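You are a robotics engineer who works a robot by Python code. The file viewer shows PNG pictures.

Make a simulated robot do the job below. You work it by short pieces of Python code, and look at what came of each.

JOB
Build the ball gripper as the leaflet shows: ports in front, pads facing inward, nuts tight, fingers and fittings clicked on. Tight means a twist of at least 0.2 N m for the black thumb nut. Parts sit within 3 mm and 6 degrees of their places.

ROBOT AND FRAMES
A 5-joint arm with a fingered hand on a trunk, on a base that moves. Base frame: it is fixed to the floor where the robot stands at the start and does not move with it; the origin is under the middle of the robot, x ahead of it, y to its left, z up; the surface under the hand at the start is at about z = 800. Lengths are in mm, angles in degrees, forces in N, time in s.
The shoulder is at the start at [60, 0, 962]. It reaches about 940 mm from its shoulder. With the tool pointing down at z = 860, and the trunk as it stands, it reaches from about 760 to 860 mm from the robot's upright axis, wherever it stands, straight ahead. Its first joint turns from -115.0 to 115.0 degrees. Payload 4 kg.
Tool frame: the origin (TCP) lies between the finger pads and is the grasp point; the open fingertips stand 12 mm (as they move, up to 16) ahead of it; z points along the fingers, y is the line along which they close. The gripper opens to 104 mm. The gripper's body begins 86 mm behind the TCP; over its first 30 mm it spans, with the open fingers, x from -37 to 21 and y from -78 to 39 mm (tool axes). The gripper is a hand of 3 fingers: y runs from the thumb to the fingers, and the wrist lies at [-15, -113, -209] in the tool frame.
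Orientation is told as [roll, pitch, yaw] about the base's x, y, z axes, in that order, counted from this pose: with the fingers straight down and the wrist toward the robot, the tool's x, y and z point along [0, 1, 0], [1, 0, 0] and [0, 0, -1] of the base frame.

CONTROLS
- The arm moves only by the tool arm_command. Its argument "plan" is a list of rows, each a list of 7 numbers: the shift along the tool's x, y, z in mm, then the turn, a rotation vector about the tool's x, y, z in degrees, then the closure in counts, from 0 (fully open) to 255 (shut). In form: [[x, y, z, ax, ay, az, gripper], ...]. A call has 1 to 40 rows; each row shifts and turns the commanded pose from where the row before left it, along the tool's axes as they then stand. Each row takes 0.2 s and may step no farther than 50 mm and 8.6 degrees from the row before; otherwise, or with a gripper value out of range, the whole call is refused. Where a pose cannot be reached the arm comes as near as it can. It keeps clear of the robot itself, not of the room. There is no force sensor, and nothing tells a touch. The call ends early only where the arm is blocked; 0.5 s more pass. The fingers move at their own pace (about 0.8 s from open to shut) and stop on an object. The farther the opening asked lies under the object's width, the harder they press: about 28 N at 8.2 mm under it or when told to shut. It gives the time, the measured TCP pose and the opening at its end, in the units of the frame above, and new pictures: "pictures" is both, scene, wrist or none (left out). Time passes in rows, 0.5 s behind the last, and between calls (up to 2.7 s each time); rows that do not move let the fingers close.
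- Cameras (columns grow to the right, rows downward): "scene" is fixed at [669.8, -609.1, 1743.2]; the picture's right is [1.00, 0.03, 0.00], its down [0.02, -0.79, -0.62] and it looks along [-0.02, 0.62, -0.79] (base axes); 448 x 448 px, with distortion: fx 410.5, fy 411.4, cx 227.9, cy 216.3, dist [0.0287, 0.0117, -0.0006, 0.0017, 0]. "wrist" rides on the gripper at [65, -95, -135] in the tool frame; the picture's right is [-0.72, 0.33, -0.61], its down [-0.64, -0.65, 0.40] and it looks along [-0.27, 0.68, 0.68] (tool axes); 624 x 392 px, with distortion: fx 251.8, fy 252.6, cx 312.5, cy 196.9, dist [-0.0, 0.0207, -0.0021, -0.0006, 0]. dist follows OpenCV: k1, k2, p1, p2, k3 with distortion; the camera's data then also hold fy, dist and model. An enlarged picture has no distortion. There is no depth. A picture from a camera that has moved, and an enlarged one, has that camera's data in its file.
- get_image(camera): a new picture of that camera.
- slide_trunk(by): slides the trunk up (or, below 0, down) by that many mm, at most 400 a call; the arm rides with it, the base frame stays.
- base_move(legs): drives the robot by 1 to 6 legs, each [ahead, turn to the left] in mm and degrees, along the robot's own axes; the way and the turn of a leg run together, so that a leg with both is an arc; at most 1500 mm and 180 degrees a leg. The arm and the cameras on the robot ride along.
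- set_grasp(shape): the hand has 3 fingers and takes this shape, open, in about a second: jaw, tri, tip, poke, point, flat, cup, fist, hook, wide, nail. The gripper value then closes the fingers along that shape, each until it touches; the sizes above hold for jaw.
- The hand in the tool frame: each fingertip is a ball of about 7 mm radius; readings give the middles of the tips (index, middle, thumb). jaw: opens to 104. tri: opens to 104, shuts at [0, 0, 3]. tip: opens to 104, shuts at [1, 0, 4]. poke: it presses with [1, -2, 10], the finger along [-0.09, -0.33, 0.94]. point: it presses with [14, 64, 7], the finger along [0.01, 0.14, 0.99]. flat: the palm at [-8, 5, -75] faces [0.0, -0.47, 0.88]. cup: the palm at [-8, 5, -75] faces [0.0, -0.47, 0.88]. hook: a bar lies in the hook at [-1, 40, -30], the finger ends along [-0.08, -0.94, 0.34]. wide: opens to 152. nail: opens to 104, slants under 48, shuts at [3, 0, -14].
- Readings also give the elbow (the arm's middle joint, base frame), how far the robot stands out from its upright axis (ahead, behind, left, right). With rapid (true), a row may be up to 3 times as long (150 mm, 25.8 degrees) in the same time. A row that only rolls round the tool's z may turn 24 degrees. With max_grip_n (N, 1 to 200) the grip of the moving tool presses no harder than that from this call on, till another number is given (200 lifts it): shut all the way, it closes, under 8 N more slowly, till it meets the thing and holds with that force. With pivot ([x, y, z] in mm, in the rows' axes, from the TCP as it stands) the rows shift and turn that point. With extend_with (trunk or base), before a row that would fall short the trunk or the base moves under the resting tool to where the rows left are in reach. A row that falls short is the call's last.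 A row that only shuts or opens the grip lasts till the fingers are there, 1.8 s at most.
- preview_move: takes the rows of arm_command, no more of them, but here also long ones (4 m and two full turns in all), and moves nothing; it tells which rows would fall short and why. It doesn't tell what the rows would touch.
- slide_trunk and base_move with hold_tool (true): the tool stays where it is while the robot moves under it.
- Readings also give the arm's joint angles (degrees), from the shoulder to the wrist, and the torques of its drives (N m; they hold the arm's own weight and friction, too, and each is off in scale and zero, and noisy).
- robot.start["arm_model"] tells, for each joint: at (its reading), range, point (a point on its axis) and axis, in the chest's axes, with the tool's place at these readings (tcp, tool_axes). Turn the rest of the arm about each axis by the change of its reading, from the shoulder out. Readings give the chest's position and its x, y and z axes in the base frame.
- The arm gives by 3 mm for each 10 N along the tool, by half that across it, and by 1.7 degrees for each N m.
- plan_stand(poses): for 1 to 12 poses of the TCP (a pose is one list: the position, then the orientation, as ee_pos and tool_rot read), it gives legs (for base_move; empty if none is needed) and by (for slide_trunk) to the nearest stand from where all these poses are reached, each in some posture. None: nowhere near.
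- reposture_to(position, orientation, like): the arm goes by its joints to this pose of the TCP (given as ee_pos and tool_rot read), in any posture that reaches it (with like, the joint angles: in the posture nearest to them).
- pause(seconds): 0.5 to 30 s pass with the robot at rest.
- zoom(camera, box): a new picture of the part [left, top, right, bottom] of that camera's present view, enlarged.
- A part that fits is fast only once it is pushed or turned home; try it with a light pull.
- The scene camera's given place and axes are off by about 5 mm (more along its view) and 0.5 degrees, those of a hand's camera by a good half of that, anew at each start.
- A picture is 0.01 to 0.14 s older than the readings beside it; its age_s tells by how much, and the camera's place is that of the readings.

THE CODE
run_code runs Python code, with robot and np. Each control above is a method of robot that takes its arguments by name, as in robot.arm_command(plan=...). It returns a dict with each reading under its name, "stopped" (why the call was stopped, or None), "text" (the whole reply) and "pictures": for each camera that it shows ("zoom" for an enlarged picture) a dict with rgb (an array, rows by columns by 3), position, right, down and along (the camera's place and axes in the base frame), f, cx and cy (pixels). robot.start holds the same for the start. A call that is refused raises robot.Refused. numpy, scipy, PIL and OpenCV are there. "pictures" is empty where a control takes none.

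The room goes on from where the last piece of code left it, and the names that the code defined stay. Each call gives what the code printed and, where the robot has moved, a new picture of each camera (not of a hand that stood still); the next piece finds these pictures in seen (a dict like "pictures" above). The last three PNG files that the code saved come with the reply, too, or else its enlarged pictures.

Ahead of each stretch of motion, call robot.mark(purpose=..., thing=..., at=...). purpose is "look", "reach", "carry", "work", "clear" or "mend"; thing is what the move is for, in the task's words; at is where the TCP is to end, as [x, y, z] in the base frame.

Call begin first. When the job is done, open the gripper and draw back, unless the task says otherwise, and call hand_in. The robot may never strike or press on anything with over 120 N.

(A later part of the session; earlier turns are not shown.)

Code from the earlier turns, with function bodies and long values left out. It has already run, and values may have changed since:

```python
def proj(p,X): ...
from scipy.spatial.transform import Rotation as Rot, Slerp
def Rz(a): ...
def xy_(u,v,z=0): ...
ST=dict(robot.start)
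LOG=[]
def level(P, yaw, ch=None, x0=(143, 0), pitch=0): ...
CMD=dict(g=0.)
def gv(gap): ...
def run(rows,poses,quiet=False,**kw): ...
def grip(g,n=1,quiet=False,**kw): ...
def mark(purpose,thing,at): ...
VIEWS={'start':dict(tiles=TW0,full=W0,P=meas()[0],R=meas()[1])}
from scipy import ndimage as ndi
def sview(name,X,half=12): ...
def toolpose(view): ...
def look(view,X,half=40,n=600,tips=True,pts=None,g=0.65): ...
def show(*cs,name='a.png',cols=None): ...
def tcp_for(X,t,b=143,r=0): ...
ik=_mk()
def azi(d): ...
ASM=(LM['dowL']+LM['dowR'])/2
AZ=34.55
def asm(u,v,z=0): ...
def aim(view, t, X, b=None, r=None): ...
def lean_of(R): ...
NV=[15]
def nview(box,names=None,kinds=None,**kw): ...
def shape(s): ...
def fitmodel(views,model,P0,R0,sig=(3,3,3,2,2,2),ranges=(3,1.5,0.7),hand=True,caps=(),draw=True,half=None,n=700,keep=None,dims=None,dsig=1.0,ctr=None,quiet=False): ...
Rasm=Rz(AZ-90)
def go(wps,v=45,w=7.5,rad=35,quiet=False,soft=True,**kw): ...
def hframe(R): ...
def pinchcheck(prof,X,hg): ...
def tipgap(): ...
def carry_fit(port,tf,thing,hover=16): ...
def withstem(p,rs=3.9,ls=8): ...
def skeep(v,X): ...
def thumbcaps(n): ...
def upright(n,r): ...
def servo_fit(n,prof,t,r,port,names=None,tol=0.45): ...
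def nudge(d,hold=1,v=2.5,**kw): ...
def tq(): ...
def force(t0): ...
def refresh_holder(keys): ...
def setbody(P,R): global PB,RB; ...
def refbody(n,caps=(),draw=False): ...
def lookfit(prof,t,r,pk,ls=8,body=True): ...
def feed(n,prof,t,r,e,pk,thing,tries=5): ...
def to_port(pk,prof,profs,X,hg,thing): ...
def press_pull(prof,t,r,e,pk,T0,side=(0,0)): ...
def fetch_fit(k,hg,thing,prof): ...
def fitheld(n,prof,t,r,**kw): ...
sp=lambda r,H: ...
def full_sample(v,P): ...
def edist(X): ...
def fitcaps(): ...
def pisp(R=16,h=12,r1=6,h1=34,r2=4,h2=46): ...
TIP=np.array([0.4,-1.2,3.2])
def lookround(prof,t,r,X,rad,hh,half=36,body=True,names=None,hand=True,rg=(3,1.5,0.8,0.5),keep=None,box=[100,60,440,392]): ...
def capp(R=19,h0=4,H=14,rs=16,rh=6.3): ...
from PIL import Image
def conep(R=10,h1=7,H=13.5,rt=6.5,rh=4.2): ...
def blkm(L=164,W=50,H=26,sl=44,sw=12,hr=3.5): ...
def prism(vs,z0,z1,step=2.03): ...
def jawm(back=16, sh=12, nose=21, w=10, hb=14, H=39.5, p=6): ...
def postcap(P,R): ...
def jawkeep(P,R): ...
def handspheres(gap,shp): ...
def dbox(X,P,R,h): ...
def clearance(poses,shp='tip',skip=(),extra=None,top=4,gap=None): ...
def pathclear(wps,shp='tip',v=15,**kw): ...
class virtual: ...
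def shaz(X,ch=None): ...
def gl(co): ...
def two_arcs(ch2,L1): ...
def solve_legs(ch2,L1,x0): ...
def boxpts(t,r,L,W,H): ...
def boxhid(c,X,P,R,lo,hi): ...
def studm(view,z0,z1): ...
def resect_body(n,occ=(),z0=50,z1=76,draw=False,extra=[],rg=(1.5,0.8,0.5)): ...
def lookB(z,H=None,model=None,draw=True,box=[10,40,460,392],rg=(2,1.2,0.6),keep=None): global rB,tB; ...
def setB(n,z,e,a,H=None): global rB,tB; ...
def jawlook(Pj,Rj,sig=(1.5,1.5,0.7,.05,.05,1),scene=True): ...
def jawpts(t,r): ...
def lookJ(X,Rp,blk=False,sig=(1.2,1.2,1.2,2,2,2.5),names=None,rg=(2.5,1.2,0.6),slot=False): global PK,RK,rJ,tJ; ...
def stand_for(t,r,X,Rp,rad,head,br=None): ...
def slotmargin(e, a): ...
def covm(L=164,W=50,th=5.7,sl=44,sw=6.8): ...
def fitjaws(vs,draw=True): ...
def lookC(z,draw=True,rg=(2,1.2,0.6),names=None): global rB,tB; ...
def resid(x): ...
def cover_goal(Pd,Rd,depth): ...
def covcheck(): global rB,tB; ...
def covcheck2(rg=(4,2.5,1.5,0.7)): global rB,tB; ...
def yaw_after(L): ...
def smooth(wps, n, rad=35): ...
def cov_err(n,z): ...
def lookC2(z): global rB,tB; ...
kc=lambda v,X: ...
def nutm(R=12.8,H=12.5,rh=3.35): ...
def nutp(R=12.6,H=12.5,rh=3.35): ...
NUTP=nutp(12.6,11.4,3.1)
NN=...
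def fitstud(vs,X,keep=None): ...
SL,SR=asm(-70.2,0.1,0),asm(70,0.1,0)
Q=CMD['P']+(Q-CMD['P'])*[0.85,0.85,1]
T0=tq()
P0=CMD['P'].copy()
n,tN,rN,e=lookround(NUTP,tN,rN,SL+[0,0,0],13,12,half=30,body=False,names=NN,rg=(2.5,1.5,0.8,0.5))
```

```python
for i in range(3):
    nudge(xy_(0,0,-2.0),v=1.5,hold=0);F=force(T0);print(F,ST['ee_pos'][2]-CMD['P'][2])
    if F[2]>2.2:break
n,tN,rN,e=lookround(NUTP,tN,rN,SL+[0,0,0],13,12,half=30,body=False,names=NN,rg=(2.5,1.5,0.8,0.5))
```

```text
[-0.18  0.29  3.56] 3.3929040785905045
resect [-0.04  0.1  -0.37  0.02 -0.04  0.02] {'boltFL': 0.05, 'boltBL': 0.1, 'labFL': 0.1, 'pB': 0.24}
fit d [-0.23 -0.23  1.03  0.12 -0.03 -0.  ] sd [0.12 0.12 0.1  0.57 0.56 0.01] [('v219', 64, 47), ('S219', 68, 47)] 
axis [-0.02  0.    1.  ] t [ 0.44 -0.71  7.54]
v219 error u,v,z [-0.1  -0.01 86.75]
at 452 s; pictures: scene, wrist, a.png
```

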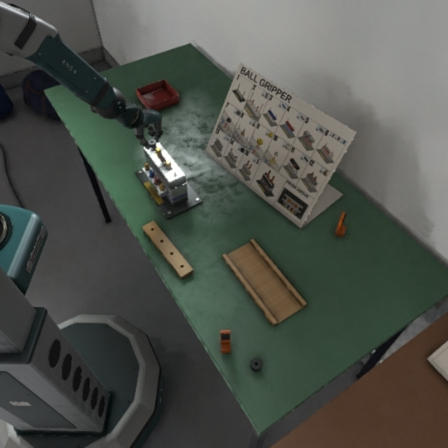

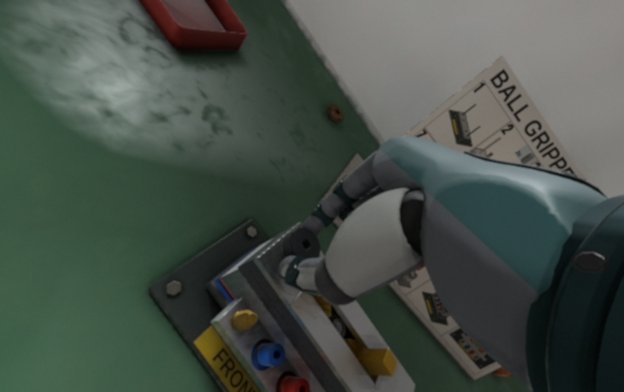

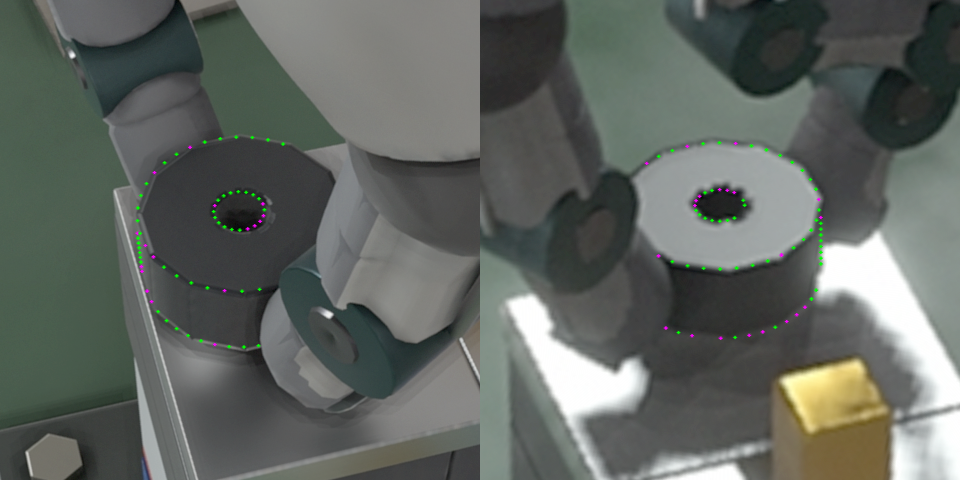

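```python
print(ST['clock'], CMD['P'], CMD['b'], CMD['r'], CMD['g'], ST['ee_pos'], ST['finger_gap'], ST['fingertips'], ST['shape'], LOG[-1]['clock'])
full=robot.get_image(camera='wrist')['pictures']['wrist'];print(np.array(full['position'])-np.array(VIEWS[n]['full']['position']))
MN=nutm(12.85,11.5,3.2)
def nutfit(vs,X,yaw0=None,draw=True,hand=True):
    # place and turn (modulo 30 degrees) of a nut that sits on a stud
    best=None
    for y in([0,10,20] if yaw0 is None else [yaw0]):
        P,R=fitmodel(vs,MN,X,Rz(y),sig=(.5,.5,1.5,.3,.3,8),ranges=(1.5,0.8,0.5),draw=False,quiet=True,hand=hand)
        if best is None:best=[]
        best.append((P,R))
    ys=np.array([azi(R[:,0])%30 for P,R in best]);d=np.abs((ys[:,None]-ys[None]+15)%30-15).sum(1);P,R=best[int(d.argmin())]
    P,R=fitmodel(vs,MN,P,R,sig=(.5,.5,1,.3,.3,4),ranges=(0.8,0.5),draw=draw,n=480,half=22,hand=hand)
    print('nut',Rasm.T@(P-ASM),'yaw mod 30',round(azi(R[:,0])%30,1),ys.round(1));return P,R
PN,RN=nutfit([n,'S'+n[1:]],SL+[0,0,86.75])
AZN=azi(CMD['R'][:,1]);print('closing line',AZN-AZ)
for ps in(-35,-30,0,30,35):
    Xp=SL+[0,0,92];br=level(Xp,AZN-ps);Pg=tcp_for(Xp,TIP,*br);Rg_=ik(Pg,*br)[1];print(ps,br,lean_of(Rg_).round(1),ik(Pg,*br)[0].round(),end=' ');clearance([(Pg,Rg_,gv(23)),(Pg,Rg_,gv(36))],'tip',skip=('studL',),top=3)
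```

```text
452.4 [424.75 300.25 926.91] 143.0 0.0 255.0 [426.4, 302.7, 930.3] 24.0 [[0.3, 17.0, 3.6], [-9.0, -3.1, -58.2], [-0.4, -17.2, 1.9]] tip 452.4
[0. 0. 0.]
fit d [-0.02 -0.02  0.03 -0.    0.08  0.38] sd [0.09 0.11 0.1  0.27 0.26 1.92] [('v219', 50, 35), ('S219', 52, 36)] 
nut [-70.3   -0.18  87.2 ] yaw mod 30 20.9 [21.3 18.4 20.5]
closing line 18.39563989835998
-35 [134.9  -41.36] -27.9 [ 33.  25. 129. -19. -41.] clearance [('stack', (5.5, 'tip0')), ('postL', (7.5, 'thumb')), ('ports', (37.5, 'thumb'))]
-30 [137.38 -35.07] -22.9 [ 34.  25. 128. -15. -35.] clearance [('stack', (5.2, 'tip0')), ('postL', (9.5, 'thumb')), ('ports', (37.1, 'thumb'))]
0 [143.01   0.09] 0.1 [ 37.  25. 124.  -6.   0.] clearance [('stack', (4.6, 'tip0')), ('postL', (20.7, 'thumb')), ('ports', (36.2, 'thumb'))]
30 [137.01  36.07] 23.7 [ 39.  25. 131. -19.  36.] clearance [('stack', (4.5, 'tip0')), ('postL', (15.8, 'curl')), ('ports', (37.2, 'thumb'))]
35 [134.27  42.73] 29.1 [ 39.  26. 133. -24.  43.] clearance [('stack', (4.5, 'tip0')), ('postL', (12.1, 'curl')), ('ports', (37.6, 'thumb'))]
at 452 s; pictures: a.png
```

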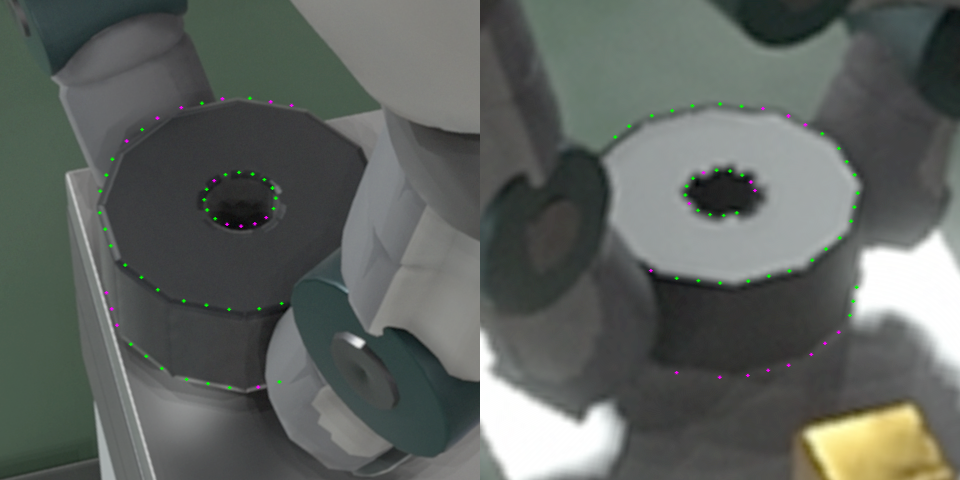

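```python
TPN=np.array([0.4,-0.8,3.2])
def psi_pose(Xc,ps,az):
    br=level(Xc,az-ps);Pg=tcp_for(Xc,TPN,*br);br=level(Pg,az-ps,x0=br);return (tcp_for(Xc,TPN,*br),*br)
def swing(Xc,p0,p1,az,g=None,dz=0,g0=None):
    k=max(2,int(abs(p1-p0)/5));out=[]
    for i in range(1,k+1):
        gi=None if g is None else g
        out.append(psi_pose(Xc+[0,0,dz*i/k],p0+(p1-p0)*i/k,az)+(gi,))
    return out
XC_=CMD['P']+CMD['R']@TPN+[0,0,0.6]
mark('work','black thumb nut',CMD['P'])
go(swing(XC_,0,35,AZN),v=12,w=7,rad=3);print(force(T0),tq()-T0)
def nutlook(X,yaw0=None,names=None):
    n=nview([130,100,440,392],names or NN);sn='S'+n[1:];sview(sn,[X,X+[0,0,14]],14);P,R=nutfit([n,sn],X,yaw0)
    Pt,Rt=toolpose(n);print('pinch minus nut (left, ahead, up)',hframe(Rt).T@(Pt+Rt@TPN-P));return n,P,R
n,PN,RN=nutlook(PN)
```

```text
t 454.4 P [426.6 301.2 929.3] uv [ -6.14 522.18] P-cmd [1.31 2.9  2.38] rot err [ 0.19 -0.15 -0.05] gap 24.4 tips [[0.3, 17.0, 3.6], [-9.0, -3.1, -58.2], [-0.4, -17.2, 1.9]] stop None
[-3.48  1.01  2.43] [ 1.54  2.32  2.65  0.56 -0.12]
resect [ 0.24 -0.32 -0.23  0.06 -0.07 -0.08] {'boltFL': 0.08, 'boltBL': 0.14, 'labFL': 0.17, 'pB': 0.14, 'pR': 0.11}
fit d [-0.14 -0.08  0.11 -0.03 -0.05  0.47] sd [0.13 0.12 0.18 0.29 0.29 2.14] [('v220', 46, 42), ('S220', 12, 6)] 
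nut [-70.33  -0.78  87.42] yaw mod 30 21.0 [21.8 18.6 20.5]
pinch minus nut (left, ahead, up) [0.01 0.74 3.96]
at 454 s; pictures: scene, wrist, a.png
```

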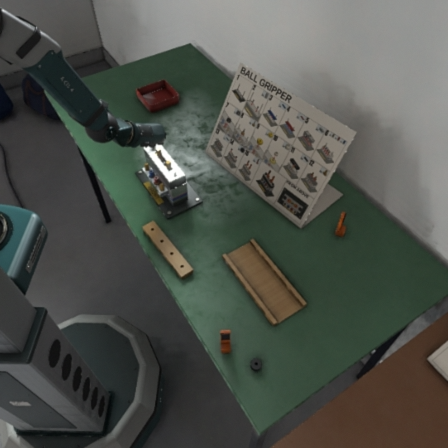

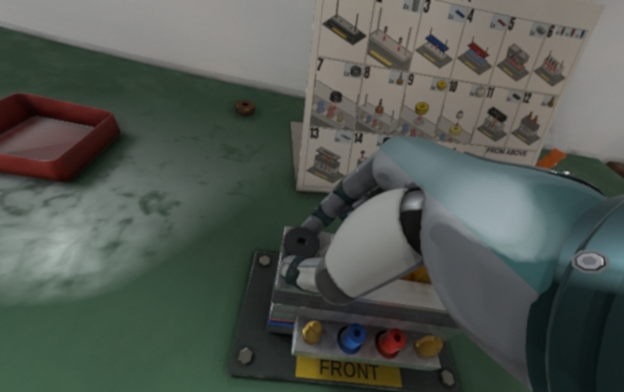

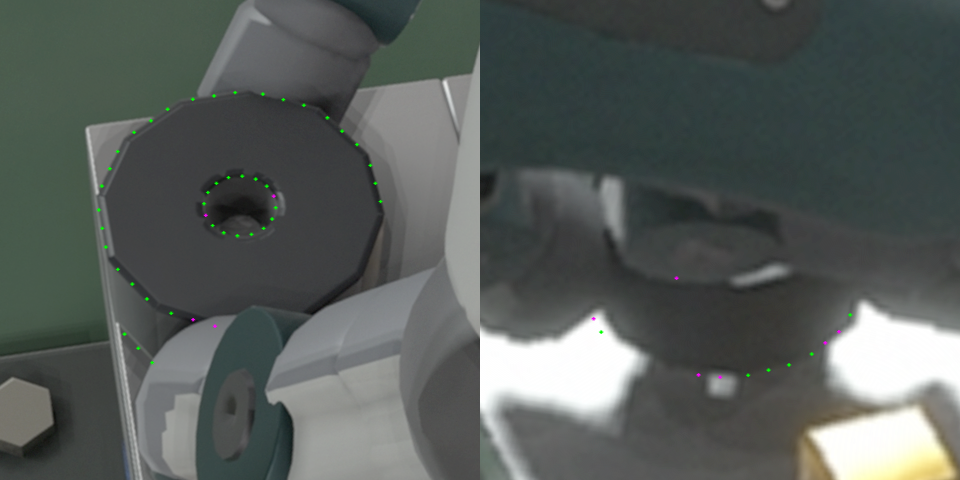

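```python
P0=CMD['P'].copy()
mark('work','black thumb nut',SL+[0,0,90])
grip(gv(38),quiet=True)
go([(P0+[0,0,14],),(P0+xy_(0,-14,42),149,4)],v=20,w=8,quiet=True)
shape('point');print(ST['fingertips'],ST['finger_gap'],CMD['g'])
n=nview([130,60,440,392],NN);sn='S'+n[1:];P,R=toolpose(n);sview(sn,[P+R@[14,64,0],P,PN],22)
PN,RN=nutfit([n,sn],PN,draw=False,hand=False)
show(look(n,P+R@[14,55,-10],60,600),look(sn,P+R@[8,35,-25],75,600))
```

```text
[[13.8, 66.1, -0.9], [-10.2, -7.5, -55.3], [17.8, 32.0, -25.8]] 0.1 0.0
resect [-0.05  0.25  0.05  0.05 -0.05 -0.01] {'boltFL': 0.03, 'boltBL': 0.06, 'labFL': 0.1, 'labFR': 0.13, 'pB': 0.26, 'pR': 0.31, 'studR': 0.12}
fit d [-0.01  0.    0.02 -0.06  0.09 -0.04] sd [0.08 0.09 0.1  0.27 0.27 1.55] [('v221', 67, 52), ('S221', 65, 43)] 
nut [-70.28  -0.3   87.16] yaw mod 30 20.6 [22.6 16.7 20.6]
at 460 s; pictures: scene, wrist, a.png
```

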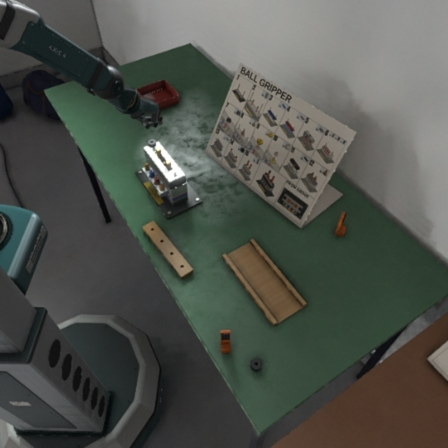

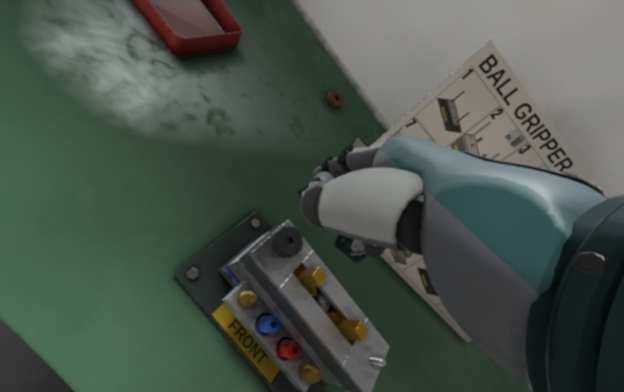

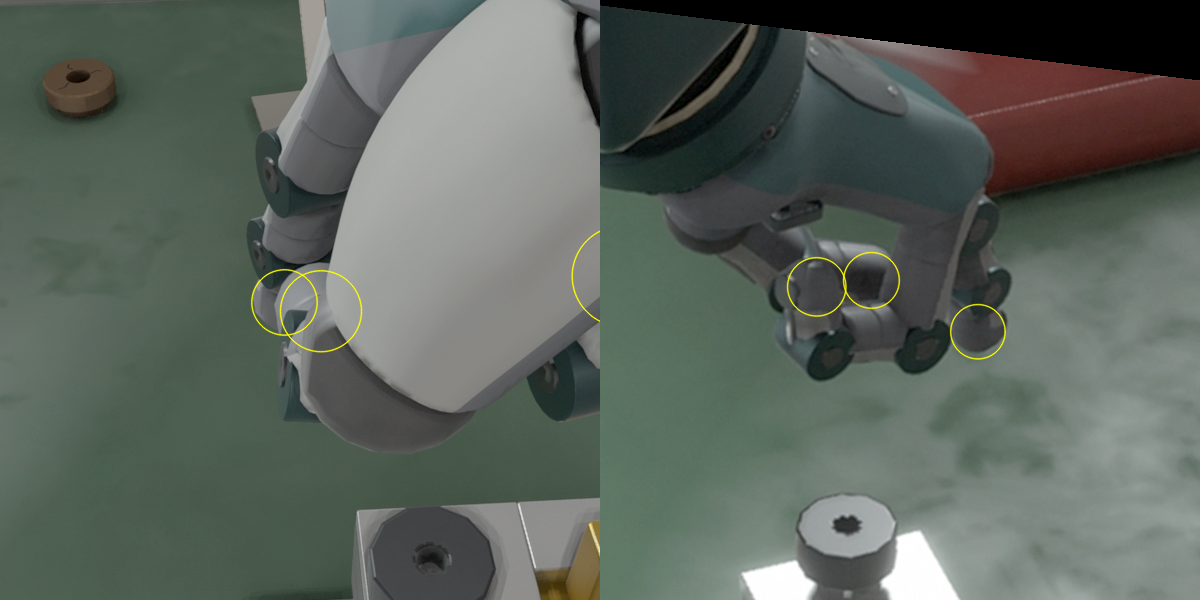

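```python
TPI=np.array([13.8,66.1,-0.9]);BRI=(153.,0.)
def tipat(Xc,rad,th,z):return Xc*[1,1,0]+Rz(AZ+th)@[rad,0,0]+[0,0,ASM[2]+z]
off=toolpose(n)[0]+toolpose(n)[1]@TPI-(CMD['P']+CMD['R']@TPI);print(off)
X0=tipat(SL,25,18,91)
Q=tcp_for(X0-off,TPI,*BRI)
go([(Q+[0,0,22],*BRI),(Q,*BRI)],v=16,rad=10)
def tipcheck(Xc):
    n=nview([130,60,440,392],NN);sn='S'+n[1:];P,R=toolpose(n);Xt=P+R@np.array(ST['fingertips'][0]);sview(sn,[Xt,Xc+[0,0,90]],18)
    d=Rasm.T@(Xt-Xc);print('tip',d,'radius',np.hypot(*d[:2]).round(1));show(look(n,Xt,40,560),look(sn,Xt,40,560),name='b.png')
    return n,Xt-(CMD['P']+CMD['R']@TPI)
n,off=tipcheck(SL);print(off);T0=tq()
```

```text
[1.23 1.11 0.44]
t 461.3 P [409.7 264.3 938.2] uv [ 14.67 487.33] P-cmd [0.13 3.06 1.8 ] rot err [ 0.11  0.15 -0.39] gap 0.1 tips [[14.2, 62.6, 0.3], [-9.3, -7.0, -56.8], [17.6, 29.7, -27.4]] stop None
resect [ 0.06 -0.56 -0.81  0.   -0.04  0.  ] {'boltFL': 0.13, 'boltBL': 0.02, 'labFL': 0.16, 'labFR': 0.12, 'pB': 0.31, 'pR': 0.32, 'studR': 0.07}
tip [-8.92 19.86 91.42] radius 21.8
[-2.67 -0.13  0.87]
at 461 s; pictures: scene, wrist, a.png, b.png
```

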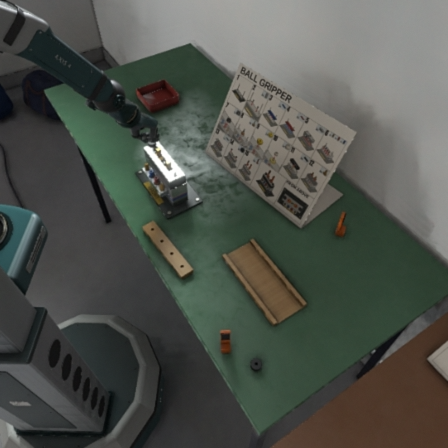

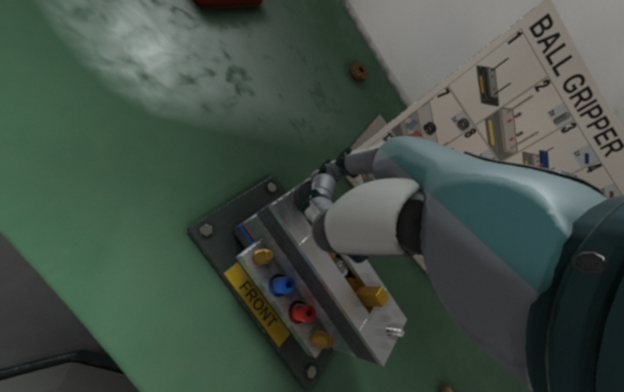

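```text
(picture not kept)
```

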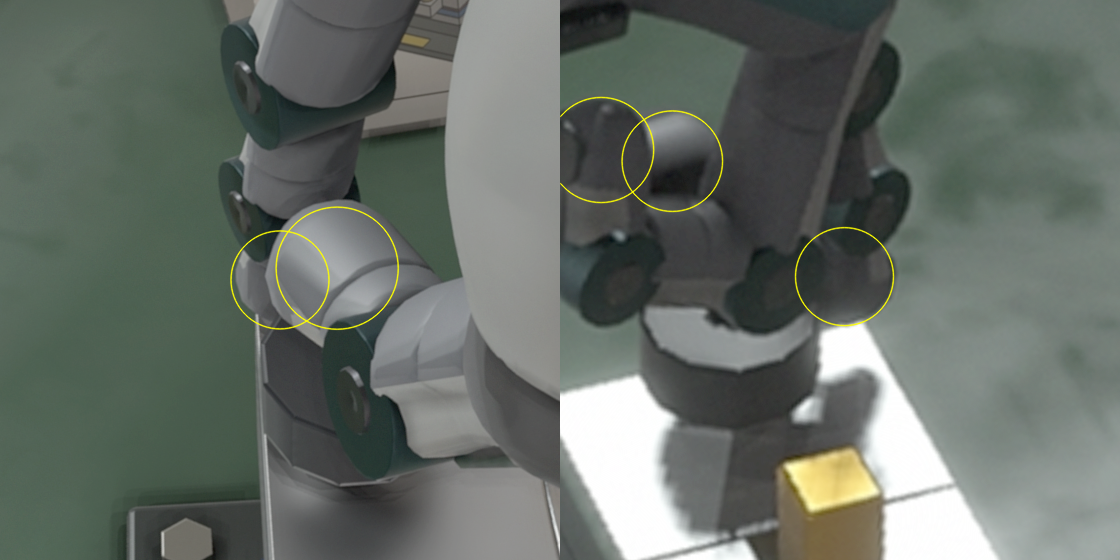

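```python
TPI=np.array([14.1,63.0,0.2]);OFFA=np.array([0.6,1.9,0.7])
def orbit(Xc,th0,deg,r0,r1,z0,z1,step=18,rend=None,**kw):
    k=int(round(deg/step));rows=[];poses=[];P=CMD['P'];R=CMD['R']
    for i in range(1,k+1):
        rad=r1+(r0-r1)*max(0,1-i/2.)
        if rend is not None and i>k-2:rad=r1+(rend-r1)*(i-k+2)/2
        Q=tcp_for(tipat(Xc,rad,th0-deg*i/k,z0+(z1-z0)*i/k)-OFFA,TPI,*BRI);q,Rn,ok=ik(Q,*BRI);assert ok
        rows.append([float(x) for x in np.r_[R.T@(Q-P),np.degrees(Rot.from_matrix(R.T@Rn).as_rotvec()),0]]);P=Q;R=Rn;poses.append((np.r_[Q,BRI,0],Rn))
    return run(rows,poses,**kw)
orbit(SL,24,360,21.8,17.3,91,90.5);print(force(T0))
def nutz(Xc,z0):
    n=nview([130,60,440,392],NN);sn='S'+n[1:];P,R=toolpose(n);Xt=P+R@np.array(ST['fingertips'][0]);sview(sn,[Xt,Xc+[0,0,90]],18)
    d=Rasm.T@(Xt-Xc);print('tip',d,'radius',np.hypot(*d[:2]).round(1))
    pts=[Xc+[0,0,z]+12.6*np.array([np.cos(a),np.sin(a),0]) for z in(z0,z0+11.5) for a in np.radians(np.arange(0,360,15))]
    show(look(n,Xc+[0,0,90],26,600,pts=pts,tips=False),look(sn,Xc+[0,0,90],26,600,pts=pts,tips=False),name='b.png');return n
n=nutz(SL,87.15)
```

```text
t 465.8 P [407.4 261.3 936. ] uv [ 15.83 483.74] P-cmd [ 1.07  3.6  -0.18] rot err [-0.07 -0.08 -0.08] gap 0.1 tips [[15.8, 62.5, -1.6], [-9.3, -7.0, -56.8], [17.6, 29.7, -27.4]] stop None
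[-2.25  0.49 -0.28]
resect [-0.17 -0.09 -0.67  0.   -0.03  0.03] {'boltFL': 0.11, 'boltBL': 0.03, 'labFL': 0.16, 'labFR': 0.12, 'pB': 0.3, 'pR': 0.3, 'studR': 0.09}
tip [-10.36  15.57  91.11] radius 18.7
at 466 s; pictures: scene, wrist, a.png, b.png
```

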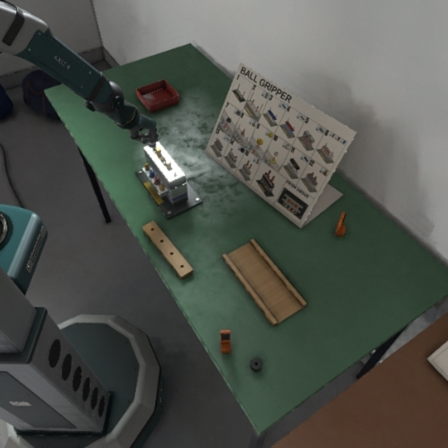

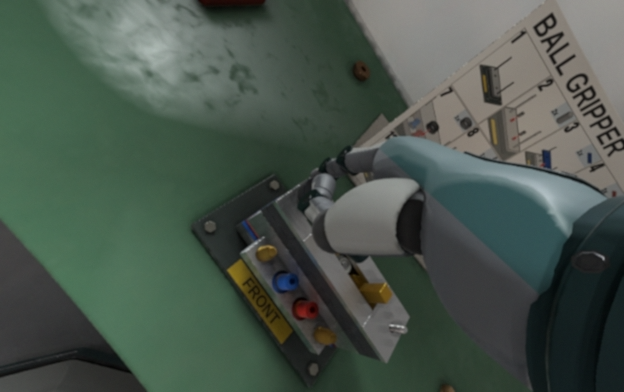

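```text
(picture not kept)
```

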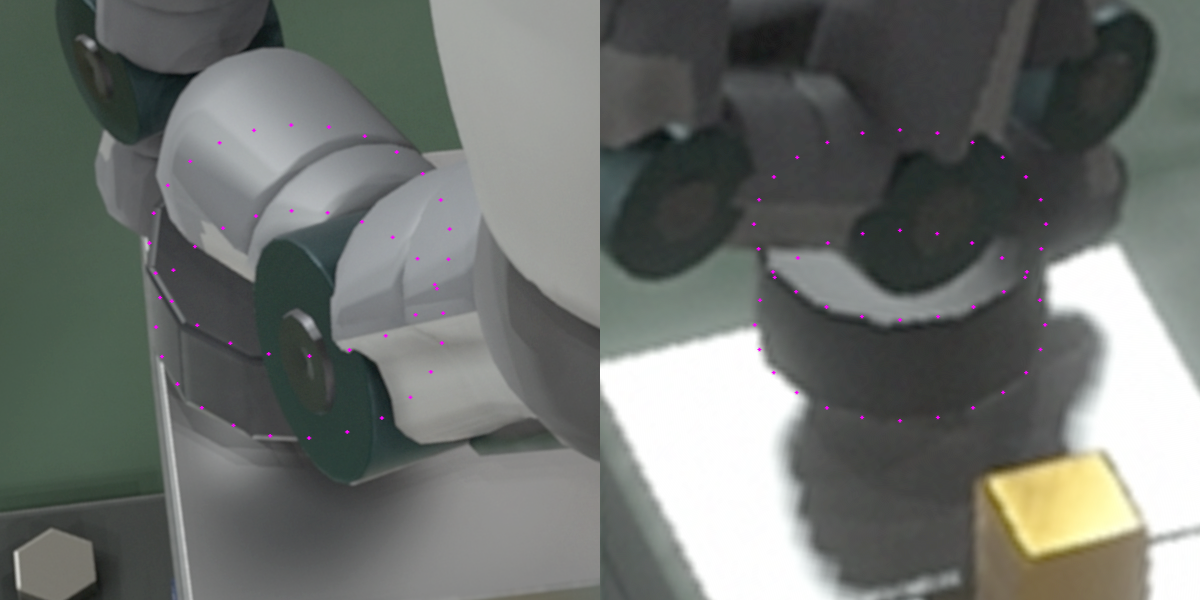

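```python
print(n,NV)
vs=['v221','v222','v223']
ims=[look(v,SL+[0,0,92],20,460,tips=False,g=0.5) for v in vs]+[look('S'+v[1:],SL+[0,0,92],20,460,tips=False,g=0.5) for v in vs]
show(*ims,cols=3)
for v in vs:
    c=look('S'+v[1:],SL+[0,0,92],20,460,tips=False,g=0.5);col=c['im'][:,215:245].astype(float).mean((1,2));g=np.abs(ndi.gaussian_filter1d(col,3,order=1))
    pk=[i for i in range(200,440) if g[i]==g[i-8:i+9].max() and g[i]>0.25];print(v,[(i,round(g[i],1)) for i in pk])
```

```text
v223 [223]
v221 [(266, np.float64(8.0)), (363, np.float64(5.4)), (385, np.float64(3.2)), (411, np.float64(0.4))]
v222 [(201, np.float64(6.1)), (266, np.float64(8.2)), (364, np.float64(3.7)), (380, np.float64(0.9)), (422, np.float64(0.3))]
v223 [(242, np.float64(8.6)), (270, np.float64(9.0)), (366, np.float64(1.4)), (415, np.float64(0.4))]
at 466 s; pictures: a.png
```

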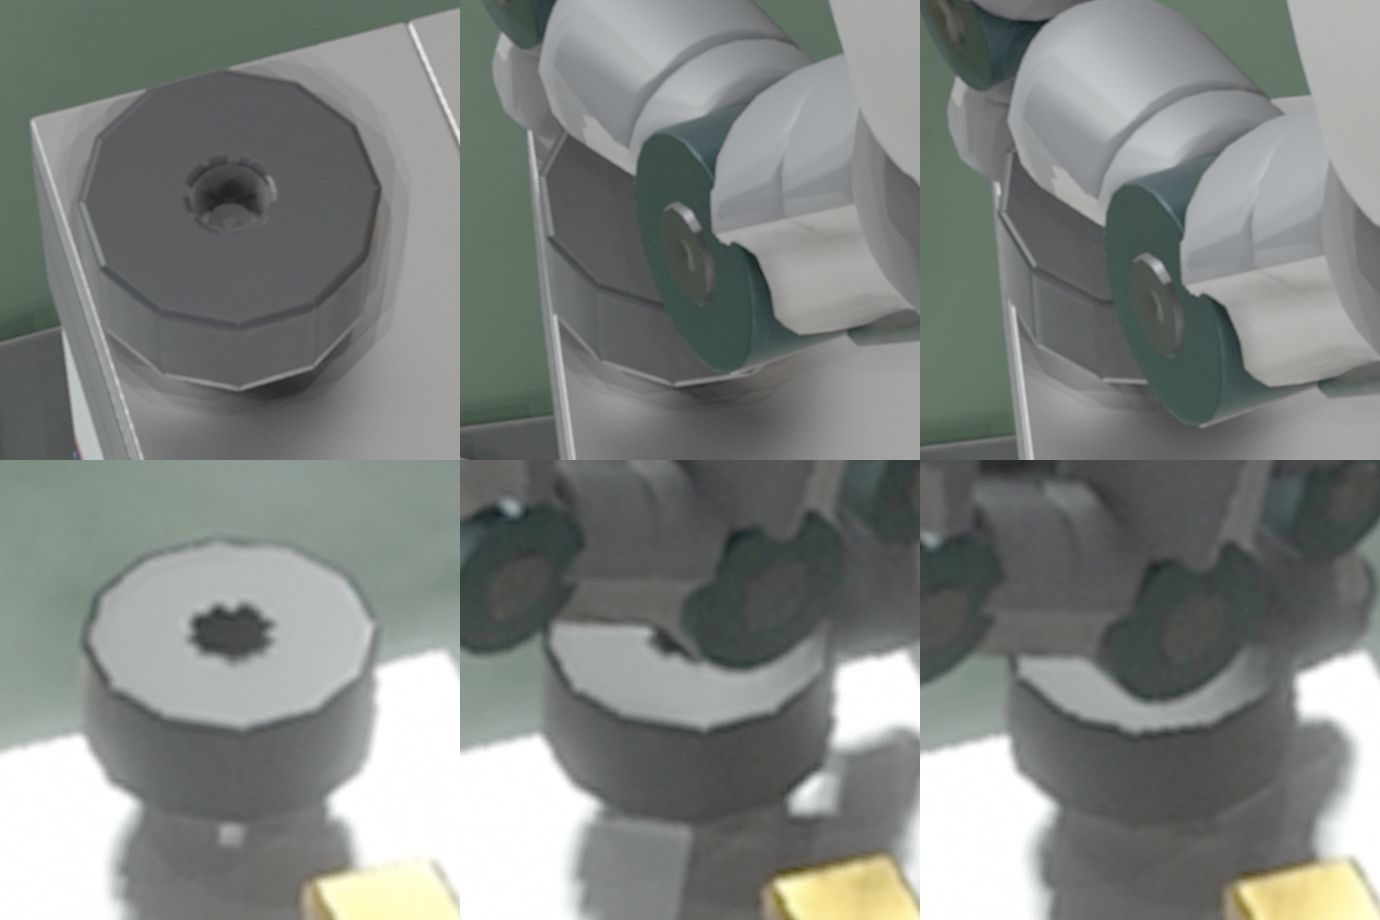

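```python
orbit(SL,24,594,17.3,14.6,90.5,90,step=19);print(force(T0))
def nutz(Xc,z0):
    n=nview([130,60,440,392],NN);sn='S'+n[1:];P,R=toolpose(n);Xt=P+R@np.array(ST['fingertips'][0]);sview(sn,[Xt,Xc+[0,0,90]],18)
    d=Rasm.T@(Xt-Xc);print('tip',d,'radius',np.hypot(*d[:2]).round(1),'azimuth',(azi(Xt-Xc)-AZ).round())
    show(look(n,Xc+[0,0,92],20,460,tips=False,g=0.5),look(sn,Xc+[0,0,92],20,460,tips=False,g=0.5),look('S221',SL+[0,0,92],20,460,tips=False,g=0.5),name='b.png');return n
n=nutz(SL,87.15)
```

```text
t 472.5 P [383.2 241.1 935.3] uv [ 18.74 452.35] P-cmd [-0.52 -0.23 -0.38] rot err [-0.11  0.2  -0.28] gap 0.1 tips [[16.7, 60.9, 0.5], [-9.3, -7.0, -56.8], [17.6, 29.7, -27.4]] stop None
[ 1.48 -4.05  2.01]
resect [-0.92 -0.14 -0.39 -0.   -0.01  0.01] {'boltFL': 0.05, 'boltBL': 0.02, 'labFL': 0.07, 'labFR': 0.05, 'pB': 0.33, 'pR': 0.36, 'studR': 0.1}
tip [ -9.27 -17.94  89.11] radius 20.2 azimuth -207.0
at 473 s; pictures: scene, wrist, a.png, b.png
```

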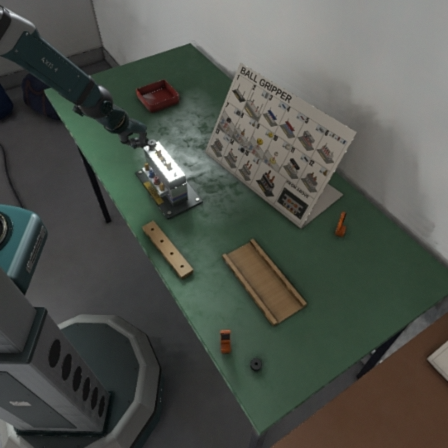

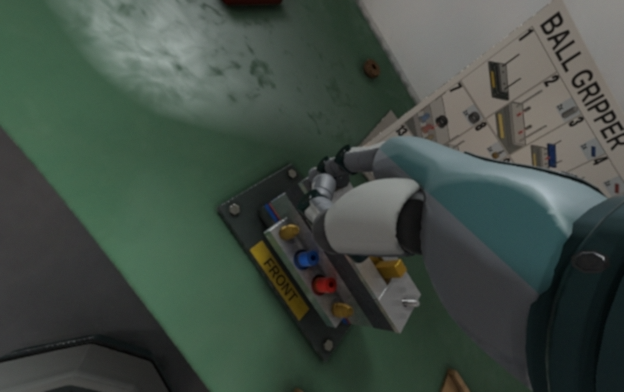

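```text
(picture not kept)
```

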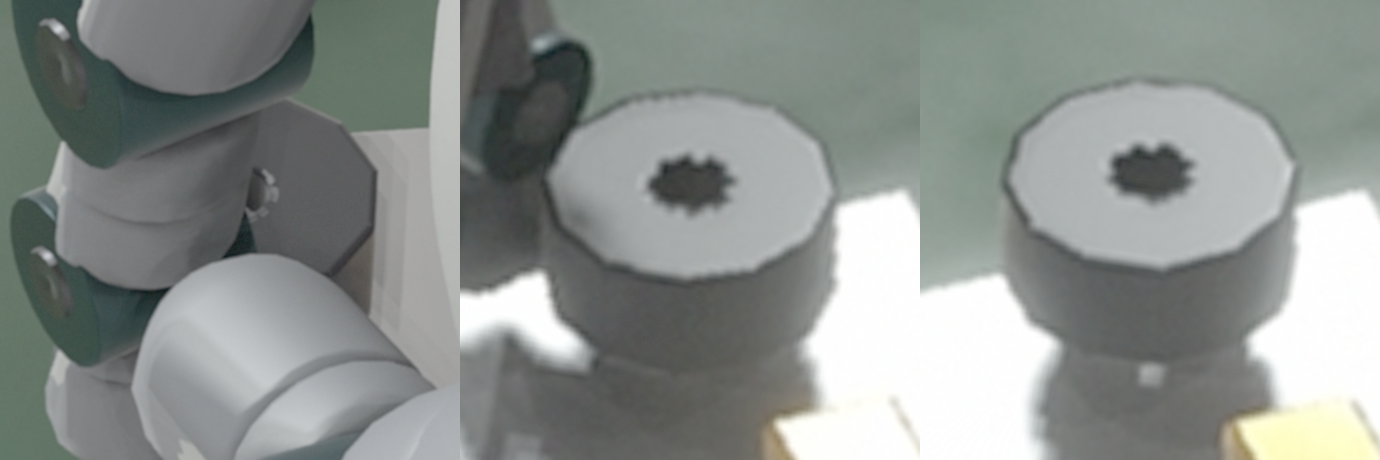

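```python
def holez(sn,Xc):
    # height of the head's underside from the dark hole in the nut's top
    c=look(sn,Xc+[0,0,95],14,420,tips=False,g=0.5);g=ndi.gaussian_filter(c['im'].astype(float).mean(2),2);yy,xx=np.mgrid[:420,:420]
    box=(np.abs(xx-210)<75)&(np.abs(yy-200)<75);th=(g[box].min()+np.percentile(g[box],80))/2;lab,k=ndi.label((g<th)&box);m=lab==np.argmax(np.bincount(lab[lab>0]))
    u,v=xx[m].mean(),yy[m].mean();zs=np.arange(88,104,0.02);uv=proj(c,Xc+np.c_[0*zs,0*zs,zs]);return zs[np.abs(uv[:,1]-v).argmin()]-11.5,m.sum()
print(holez('S221',SL),holez('S'+n[1:],SL))
orbit(SL,150,720,14.6,10.5,90,89.5,step=20);print(force(T0))
n=nutz(SL,87.15);print(holez('S'+n[1:],SL))
```

```text
(np.float64(87.0799999999979), np.int64(5510)) (np.float64(85.77999999999815), np.int64(5389))
t 480.6 P [388.5 239.3 936.7] uv [ 23.23 455.69] P-cmd [ 1.04 -2.51  1.52] rot err [-0.17  0.12 -0.42] gap 95.8 tips [[12.2, 54.5, 3.2], [-9.3, -7.0, -56.8], [17.6, 29.7, -27.4]] stop None
[ 4.85 -5.9   3.95]
resect [ 0.06 -0.05 -0.26  0.04 -0.06  0.02] {'boltFL': 0.08, 'boltBL': 0.08, 'labFL': 0.09, 'labFR': 0.14, 'pB': 0.27, 'pR': 0.33, 'studR': 0.07}
tip [  3.24 -18.88  88.73] radius 19.2 azimuth -170.0
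(np.float64(85.19999999999827), np.int64(3499))
at 481 s; pictures: scene, wrist, a.png, b.png
```

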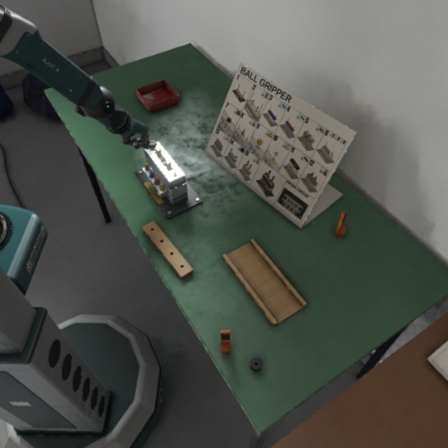

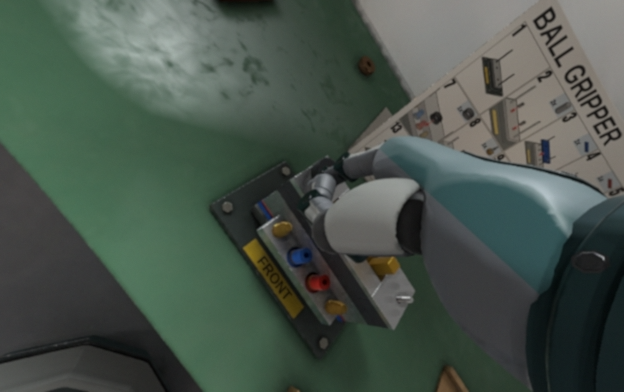

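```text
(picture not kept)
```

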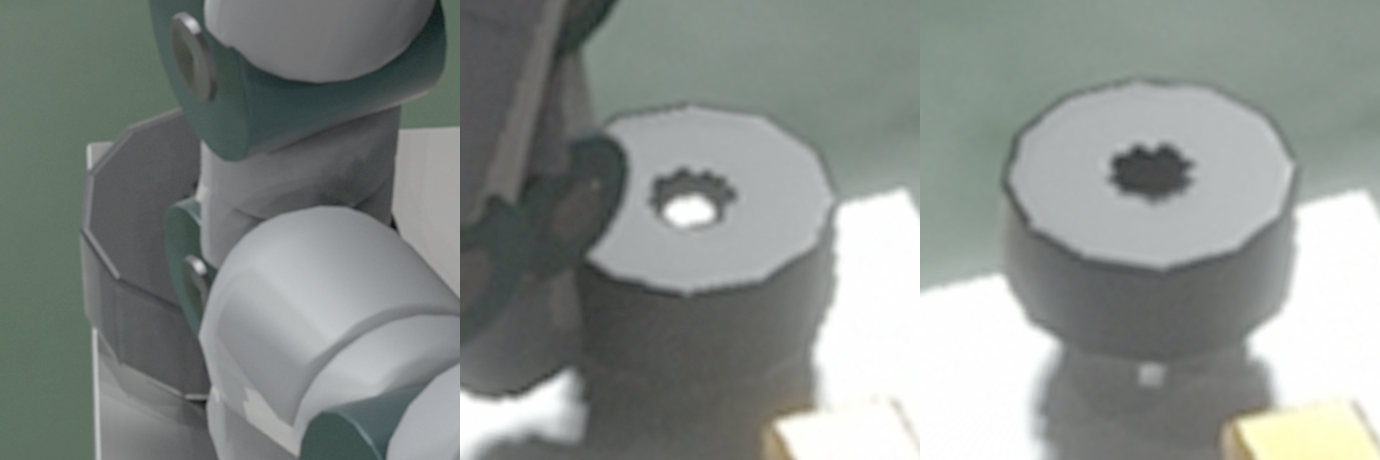

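```python
def topz(vs,Xc,z0):
    m=[e for e in MN if e[0][2]>5 and np.hypot(*e[0][:2])>8];best=[]
    for y in(0,10,20):
        P,R=fitmodel(vs,m,Xc+[0,0,z0],Rz(y),sig=(.15,.15,1.5,.1,.1,10),ranges=(1.5,0.8,0.5),draw=False,quiet=True);best.append((P[2]-ASM[2],azi(R[:,0])%30))
    print('head underside, yaw',np.round(best,2).tolist());return np.median([b[0] for b in best])
topz(['S221'],SL,87);topz(['S224'],SL,85.8);topz(['S225'],SL,84)
orbit(SL,150,380,10.5,10.5,89.5,89,step=20,rend=21);print(force(T0))
n=nutz(SL,87.15);topz(['S'+n[1:]],SL,83.5)
```

```text
head underside, yaw [[86.8, 8.64], [86.85, 2.39], [86.98, 10.96]]
head underside, yaw [[85.63, 20.72], [85.65, 20.01], [85.73, 25.75]]
head underside, yaw [[84.12, 23.68], [84.17, 12.53], [84.19, 10.49]]
t 484.9 P [380.9 249.8 936.8] uv [ 10.27 455.39] P-cmd [1.79 2.2  2.12] rot err [-0.19  0.26 -0.35] gap 0.1 tips [[16.5, 67.7, -3.1], [-9.3, -7.0, -56.8], [17.6, 29.7, -27.4]] stop None
[ 1.45 -0.8   3.3 ]
resect [ 0.4  -0.31 -0.56  0.04 -0.05 -0.04] {'boltFL': 0.1, 'boltBL': 0.04, 'labFL': 0.14, 'labFR': 0.1, 'pB': 0.33, 'pR': 0.35, 'studR': 0.03}
tip [-19.31  -8.36  92.31] radius 21.0 azimuth 113.0
head underside, yaw [[83.14, 5.9], [82.98, 17.26], [83.15, 21.8]]
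at 485 s; pictures: scene, wrist, a.png, b.png
```

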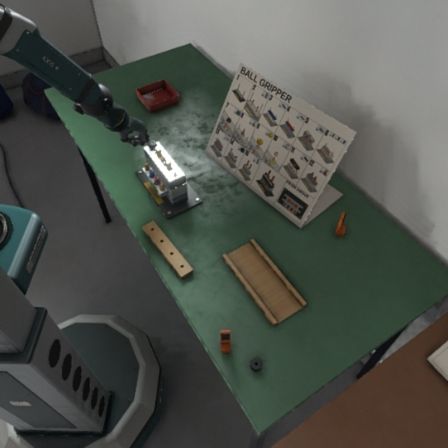

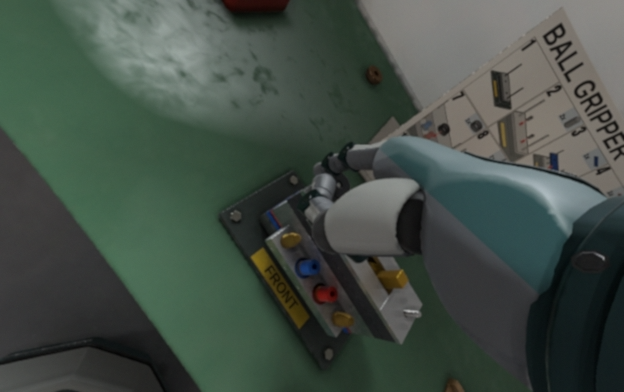

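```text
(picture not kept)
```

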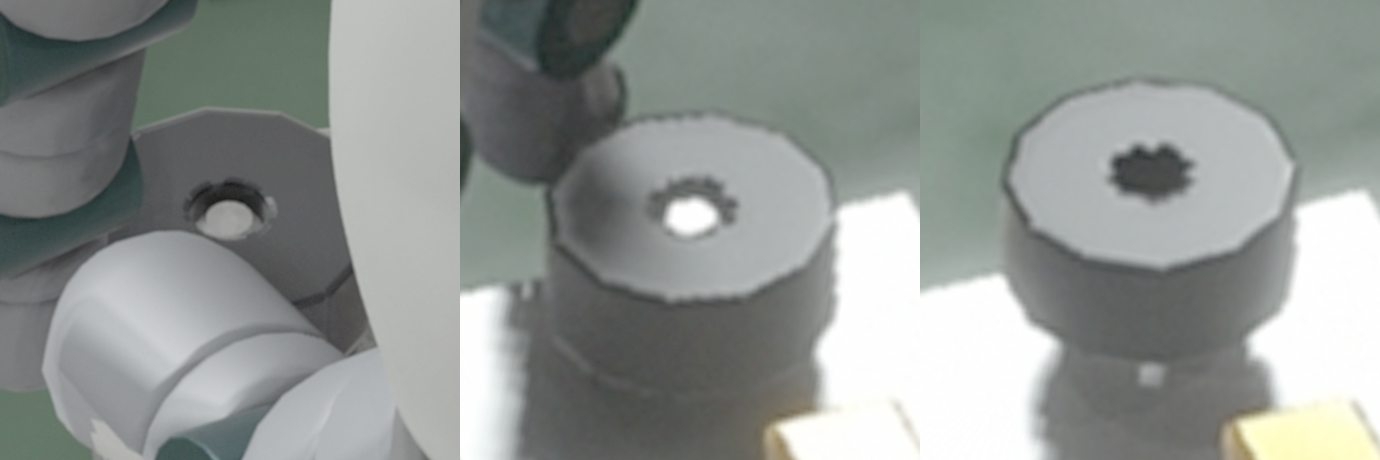

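```python
orbit(SL,130,380,21,10.5,88.3,88.3,step=20,rend=21);print(force(T0))
n=nutz(SL,87.15);topz(['S'+n[1:]],SL,82.6)
```

```text
t 489.2 P [385.7 255.8 934.4] uv [  8.06 462.75] P-cmd [3.35 1.66 0.42] rot err [ 0.15 -0.12 -0.33] gap 0.1 tips [[21.8, 65.5, -1.6], [-9.3, -7.0, -56.8], [17.6, 29.7, -27.4]] stop None
[ 0.03 -0.06  1.42]
resect [-0.59 -0.46 -0.01  0.09 -0.04 -0.09] {'boltFL': 0.15, 'boltBL': 0.04, 'labFL': 0.08, 'labFR': 0.09, 'pB': 0.33, 'pR': 0.36, 'studR': 0.08}
tip [-26.58  -5.08  89.88] radius 27.1 azimuth 101.0
head underside, yaw [[82.77, 25.87], [82.89, 8.31], [82.77, 24.13]]
at 489 s; pictures: scene, wrist, a.png, b.png
```

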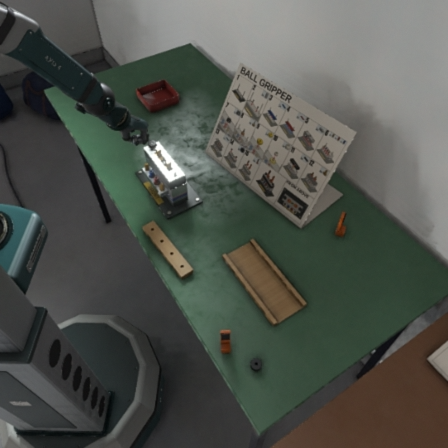

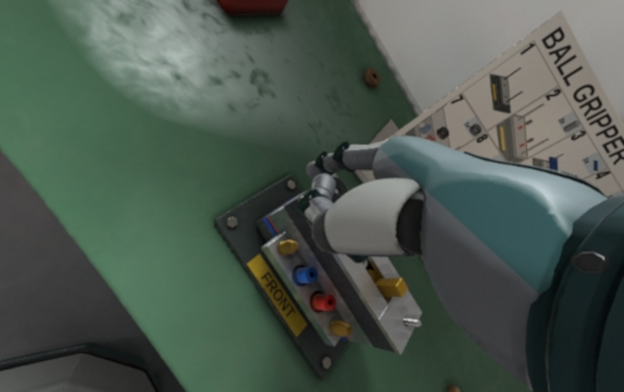

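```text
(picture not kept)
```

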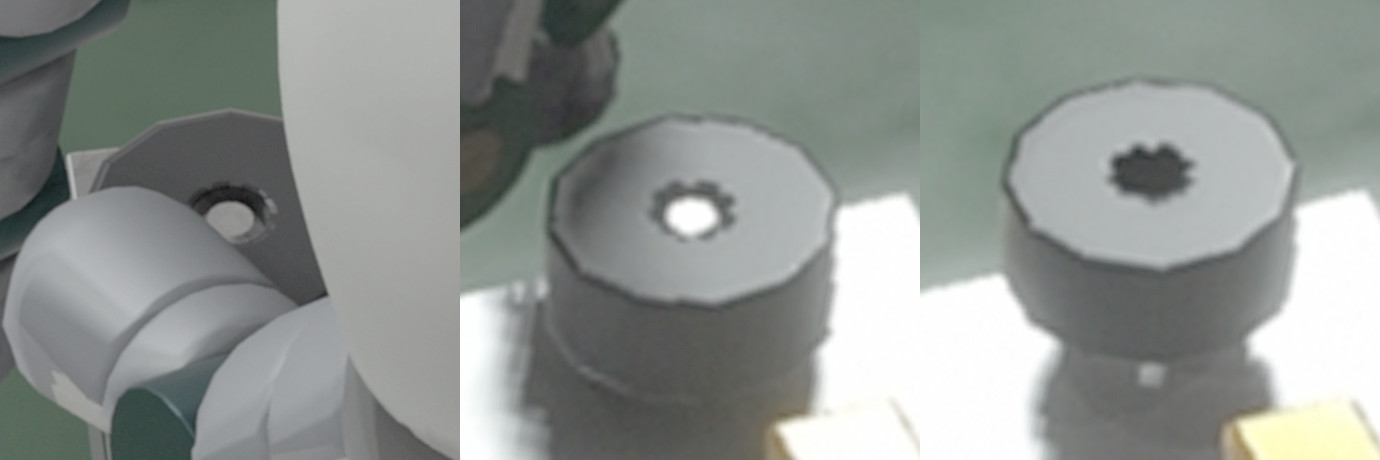

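```python
import inspect
print(list(VIEWS.keys())[-12:])
im=robot.get_image(camera='scene'); Image.fromarray(im['pictures']['scene']['rgb']).resize((896,896)).save('s.png')
im=robot.get_image(camera='wrist'); Image.fromarray(im['pictures']['wrist']['rgb']).resize((1248,784)).save('w.png')
```

```text
['v222', 'S222', 'v223', 'S223', 'v224', 'S224', 'v225', 'S225', 'v226', 'S226', 'v227', 'S227']
at 489 s; pictures: s.png, w.png
```

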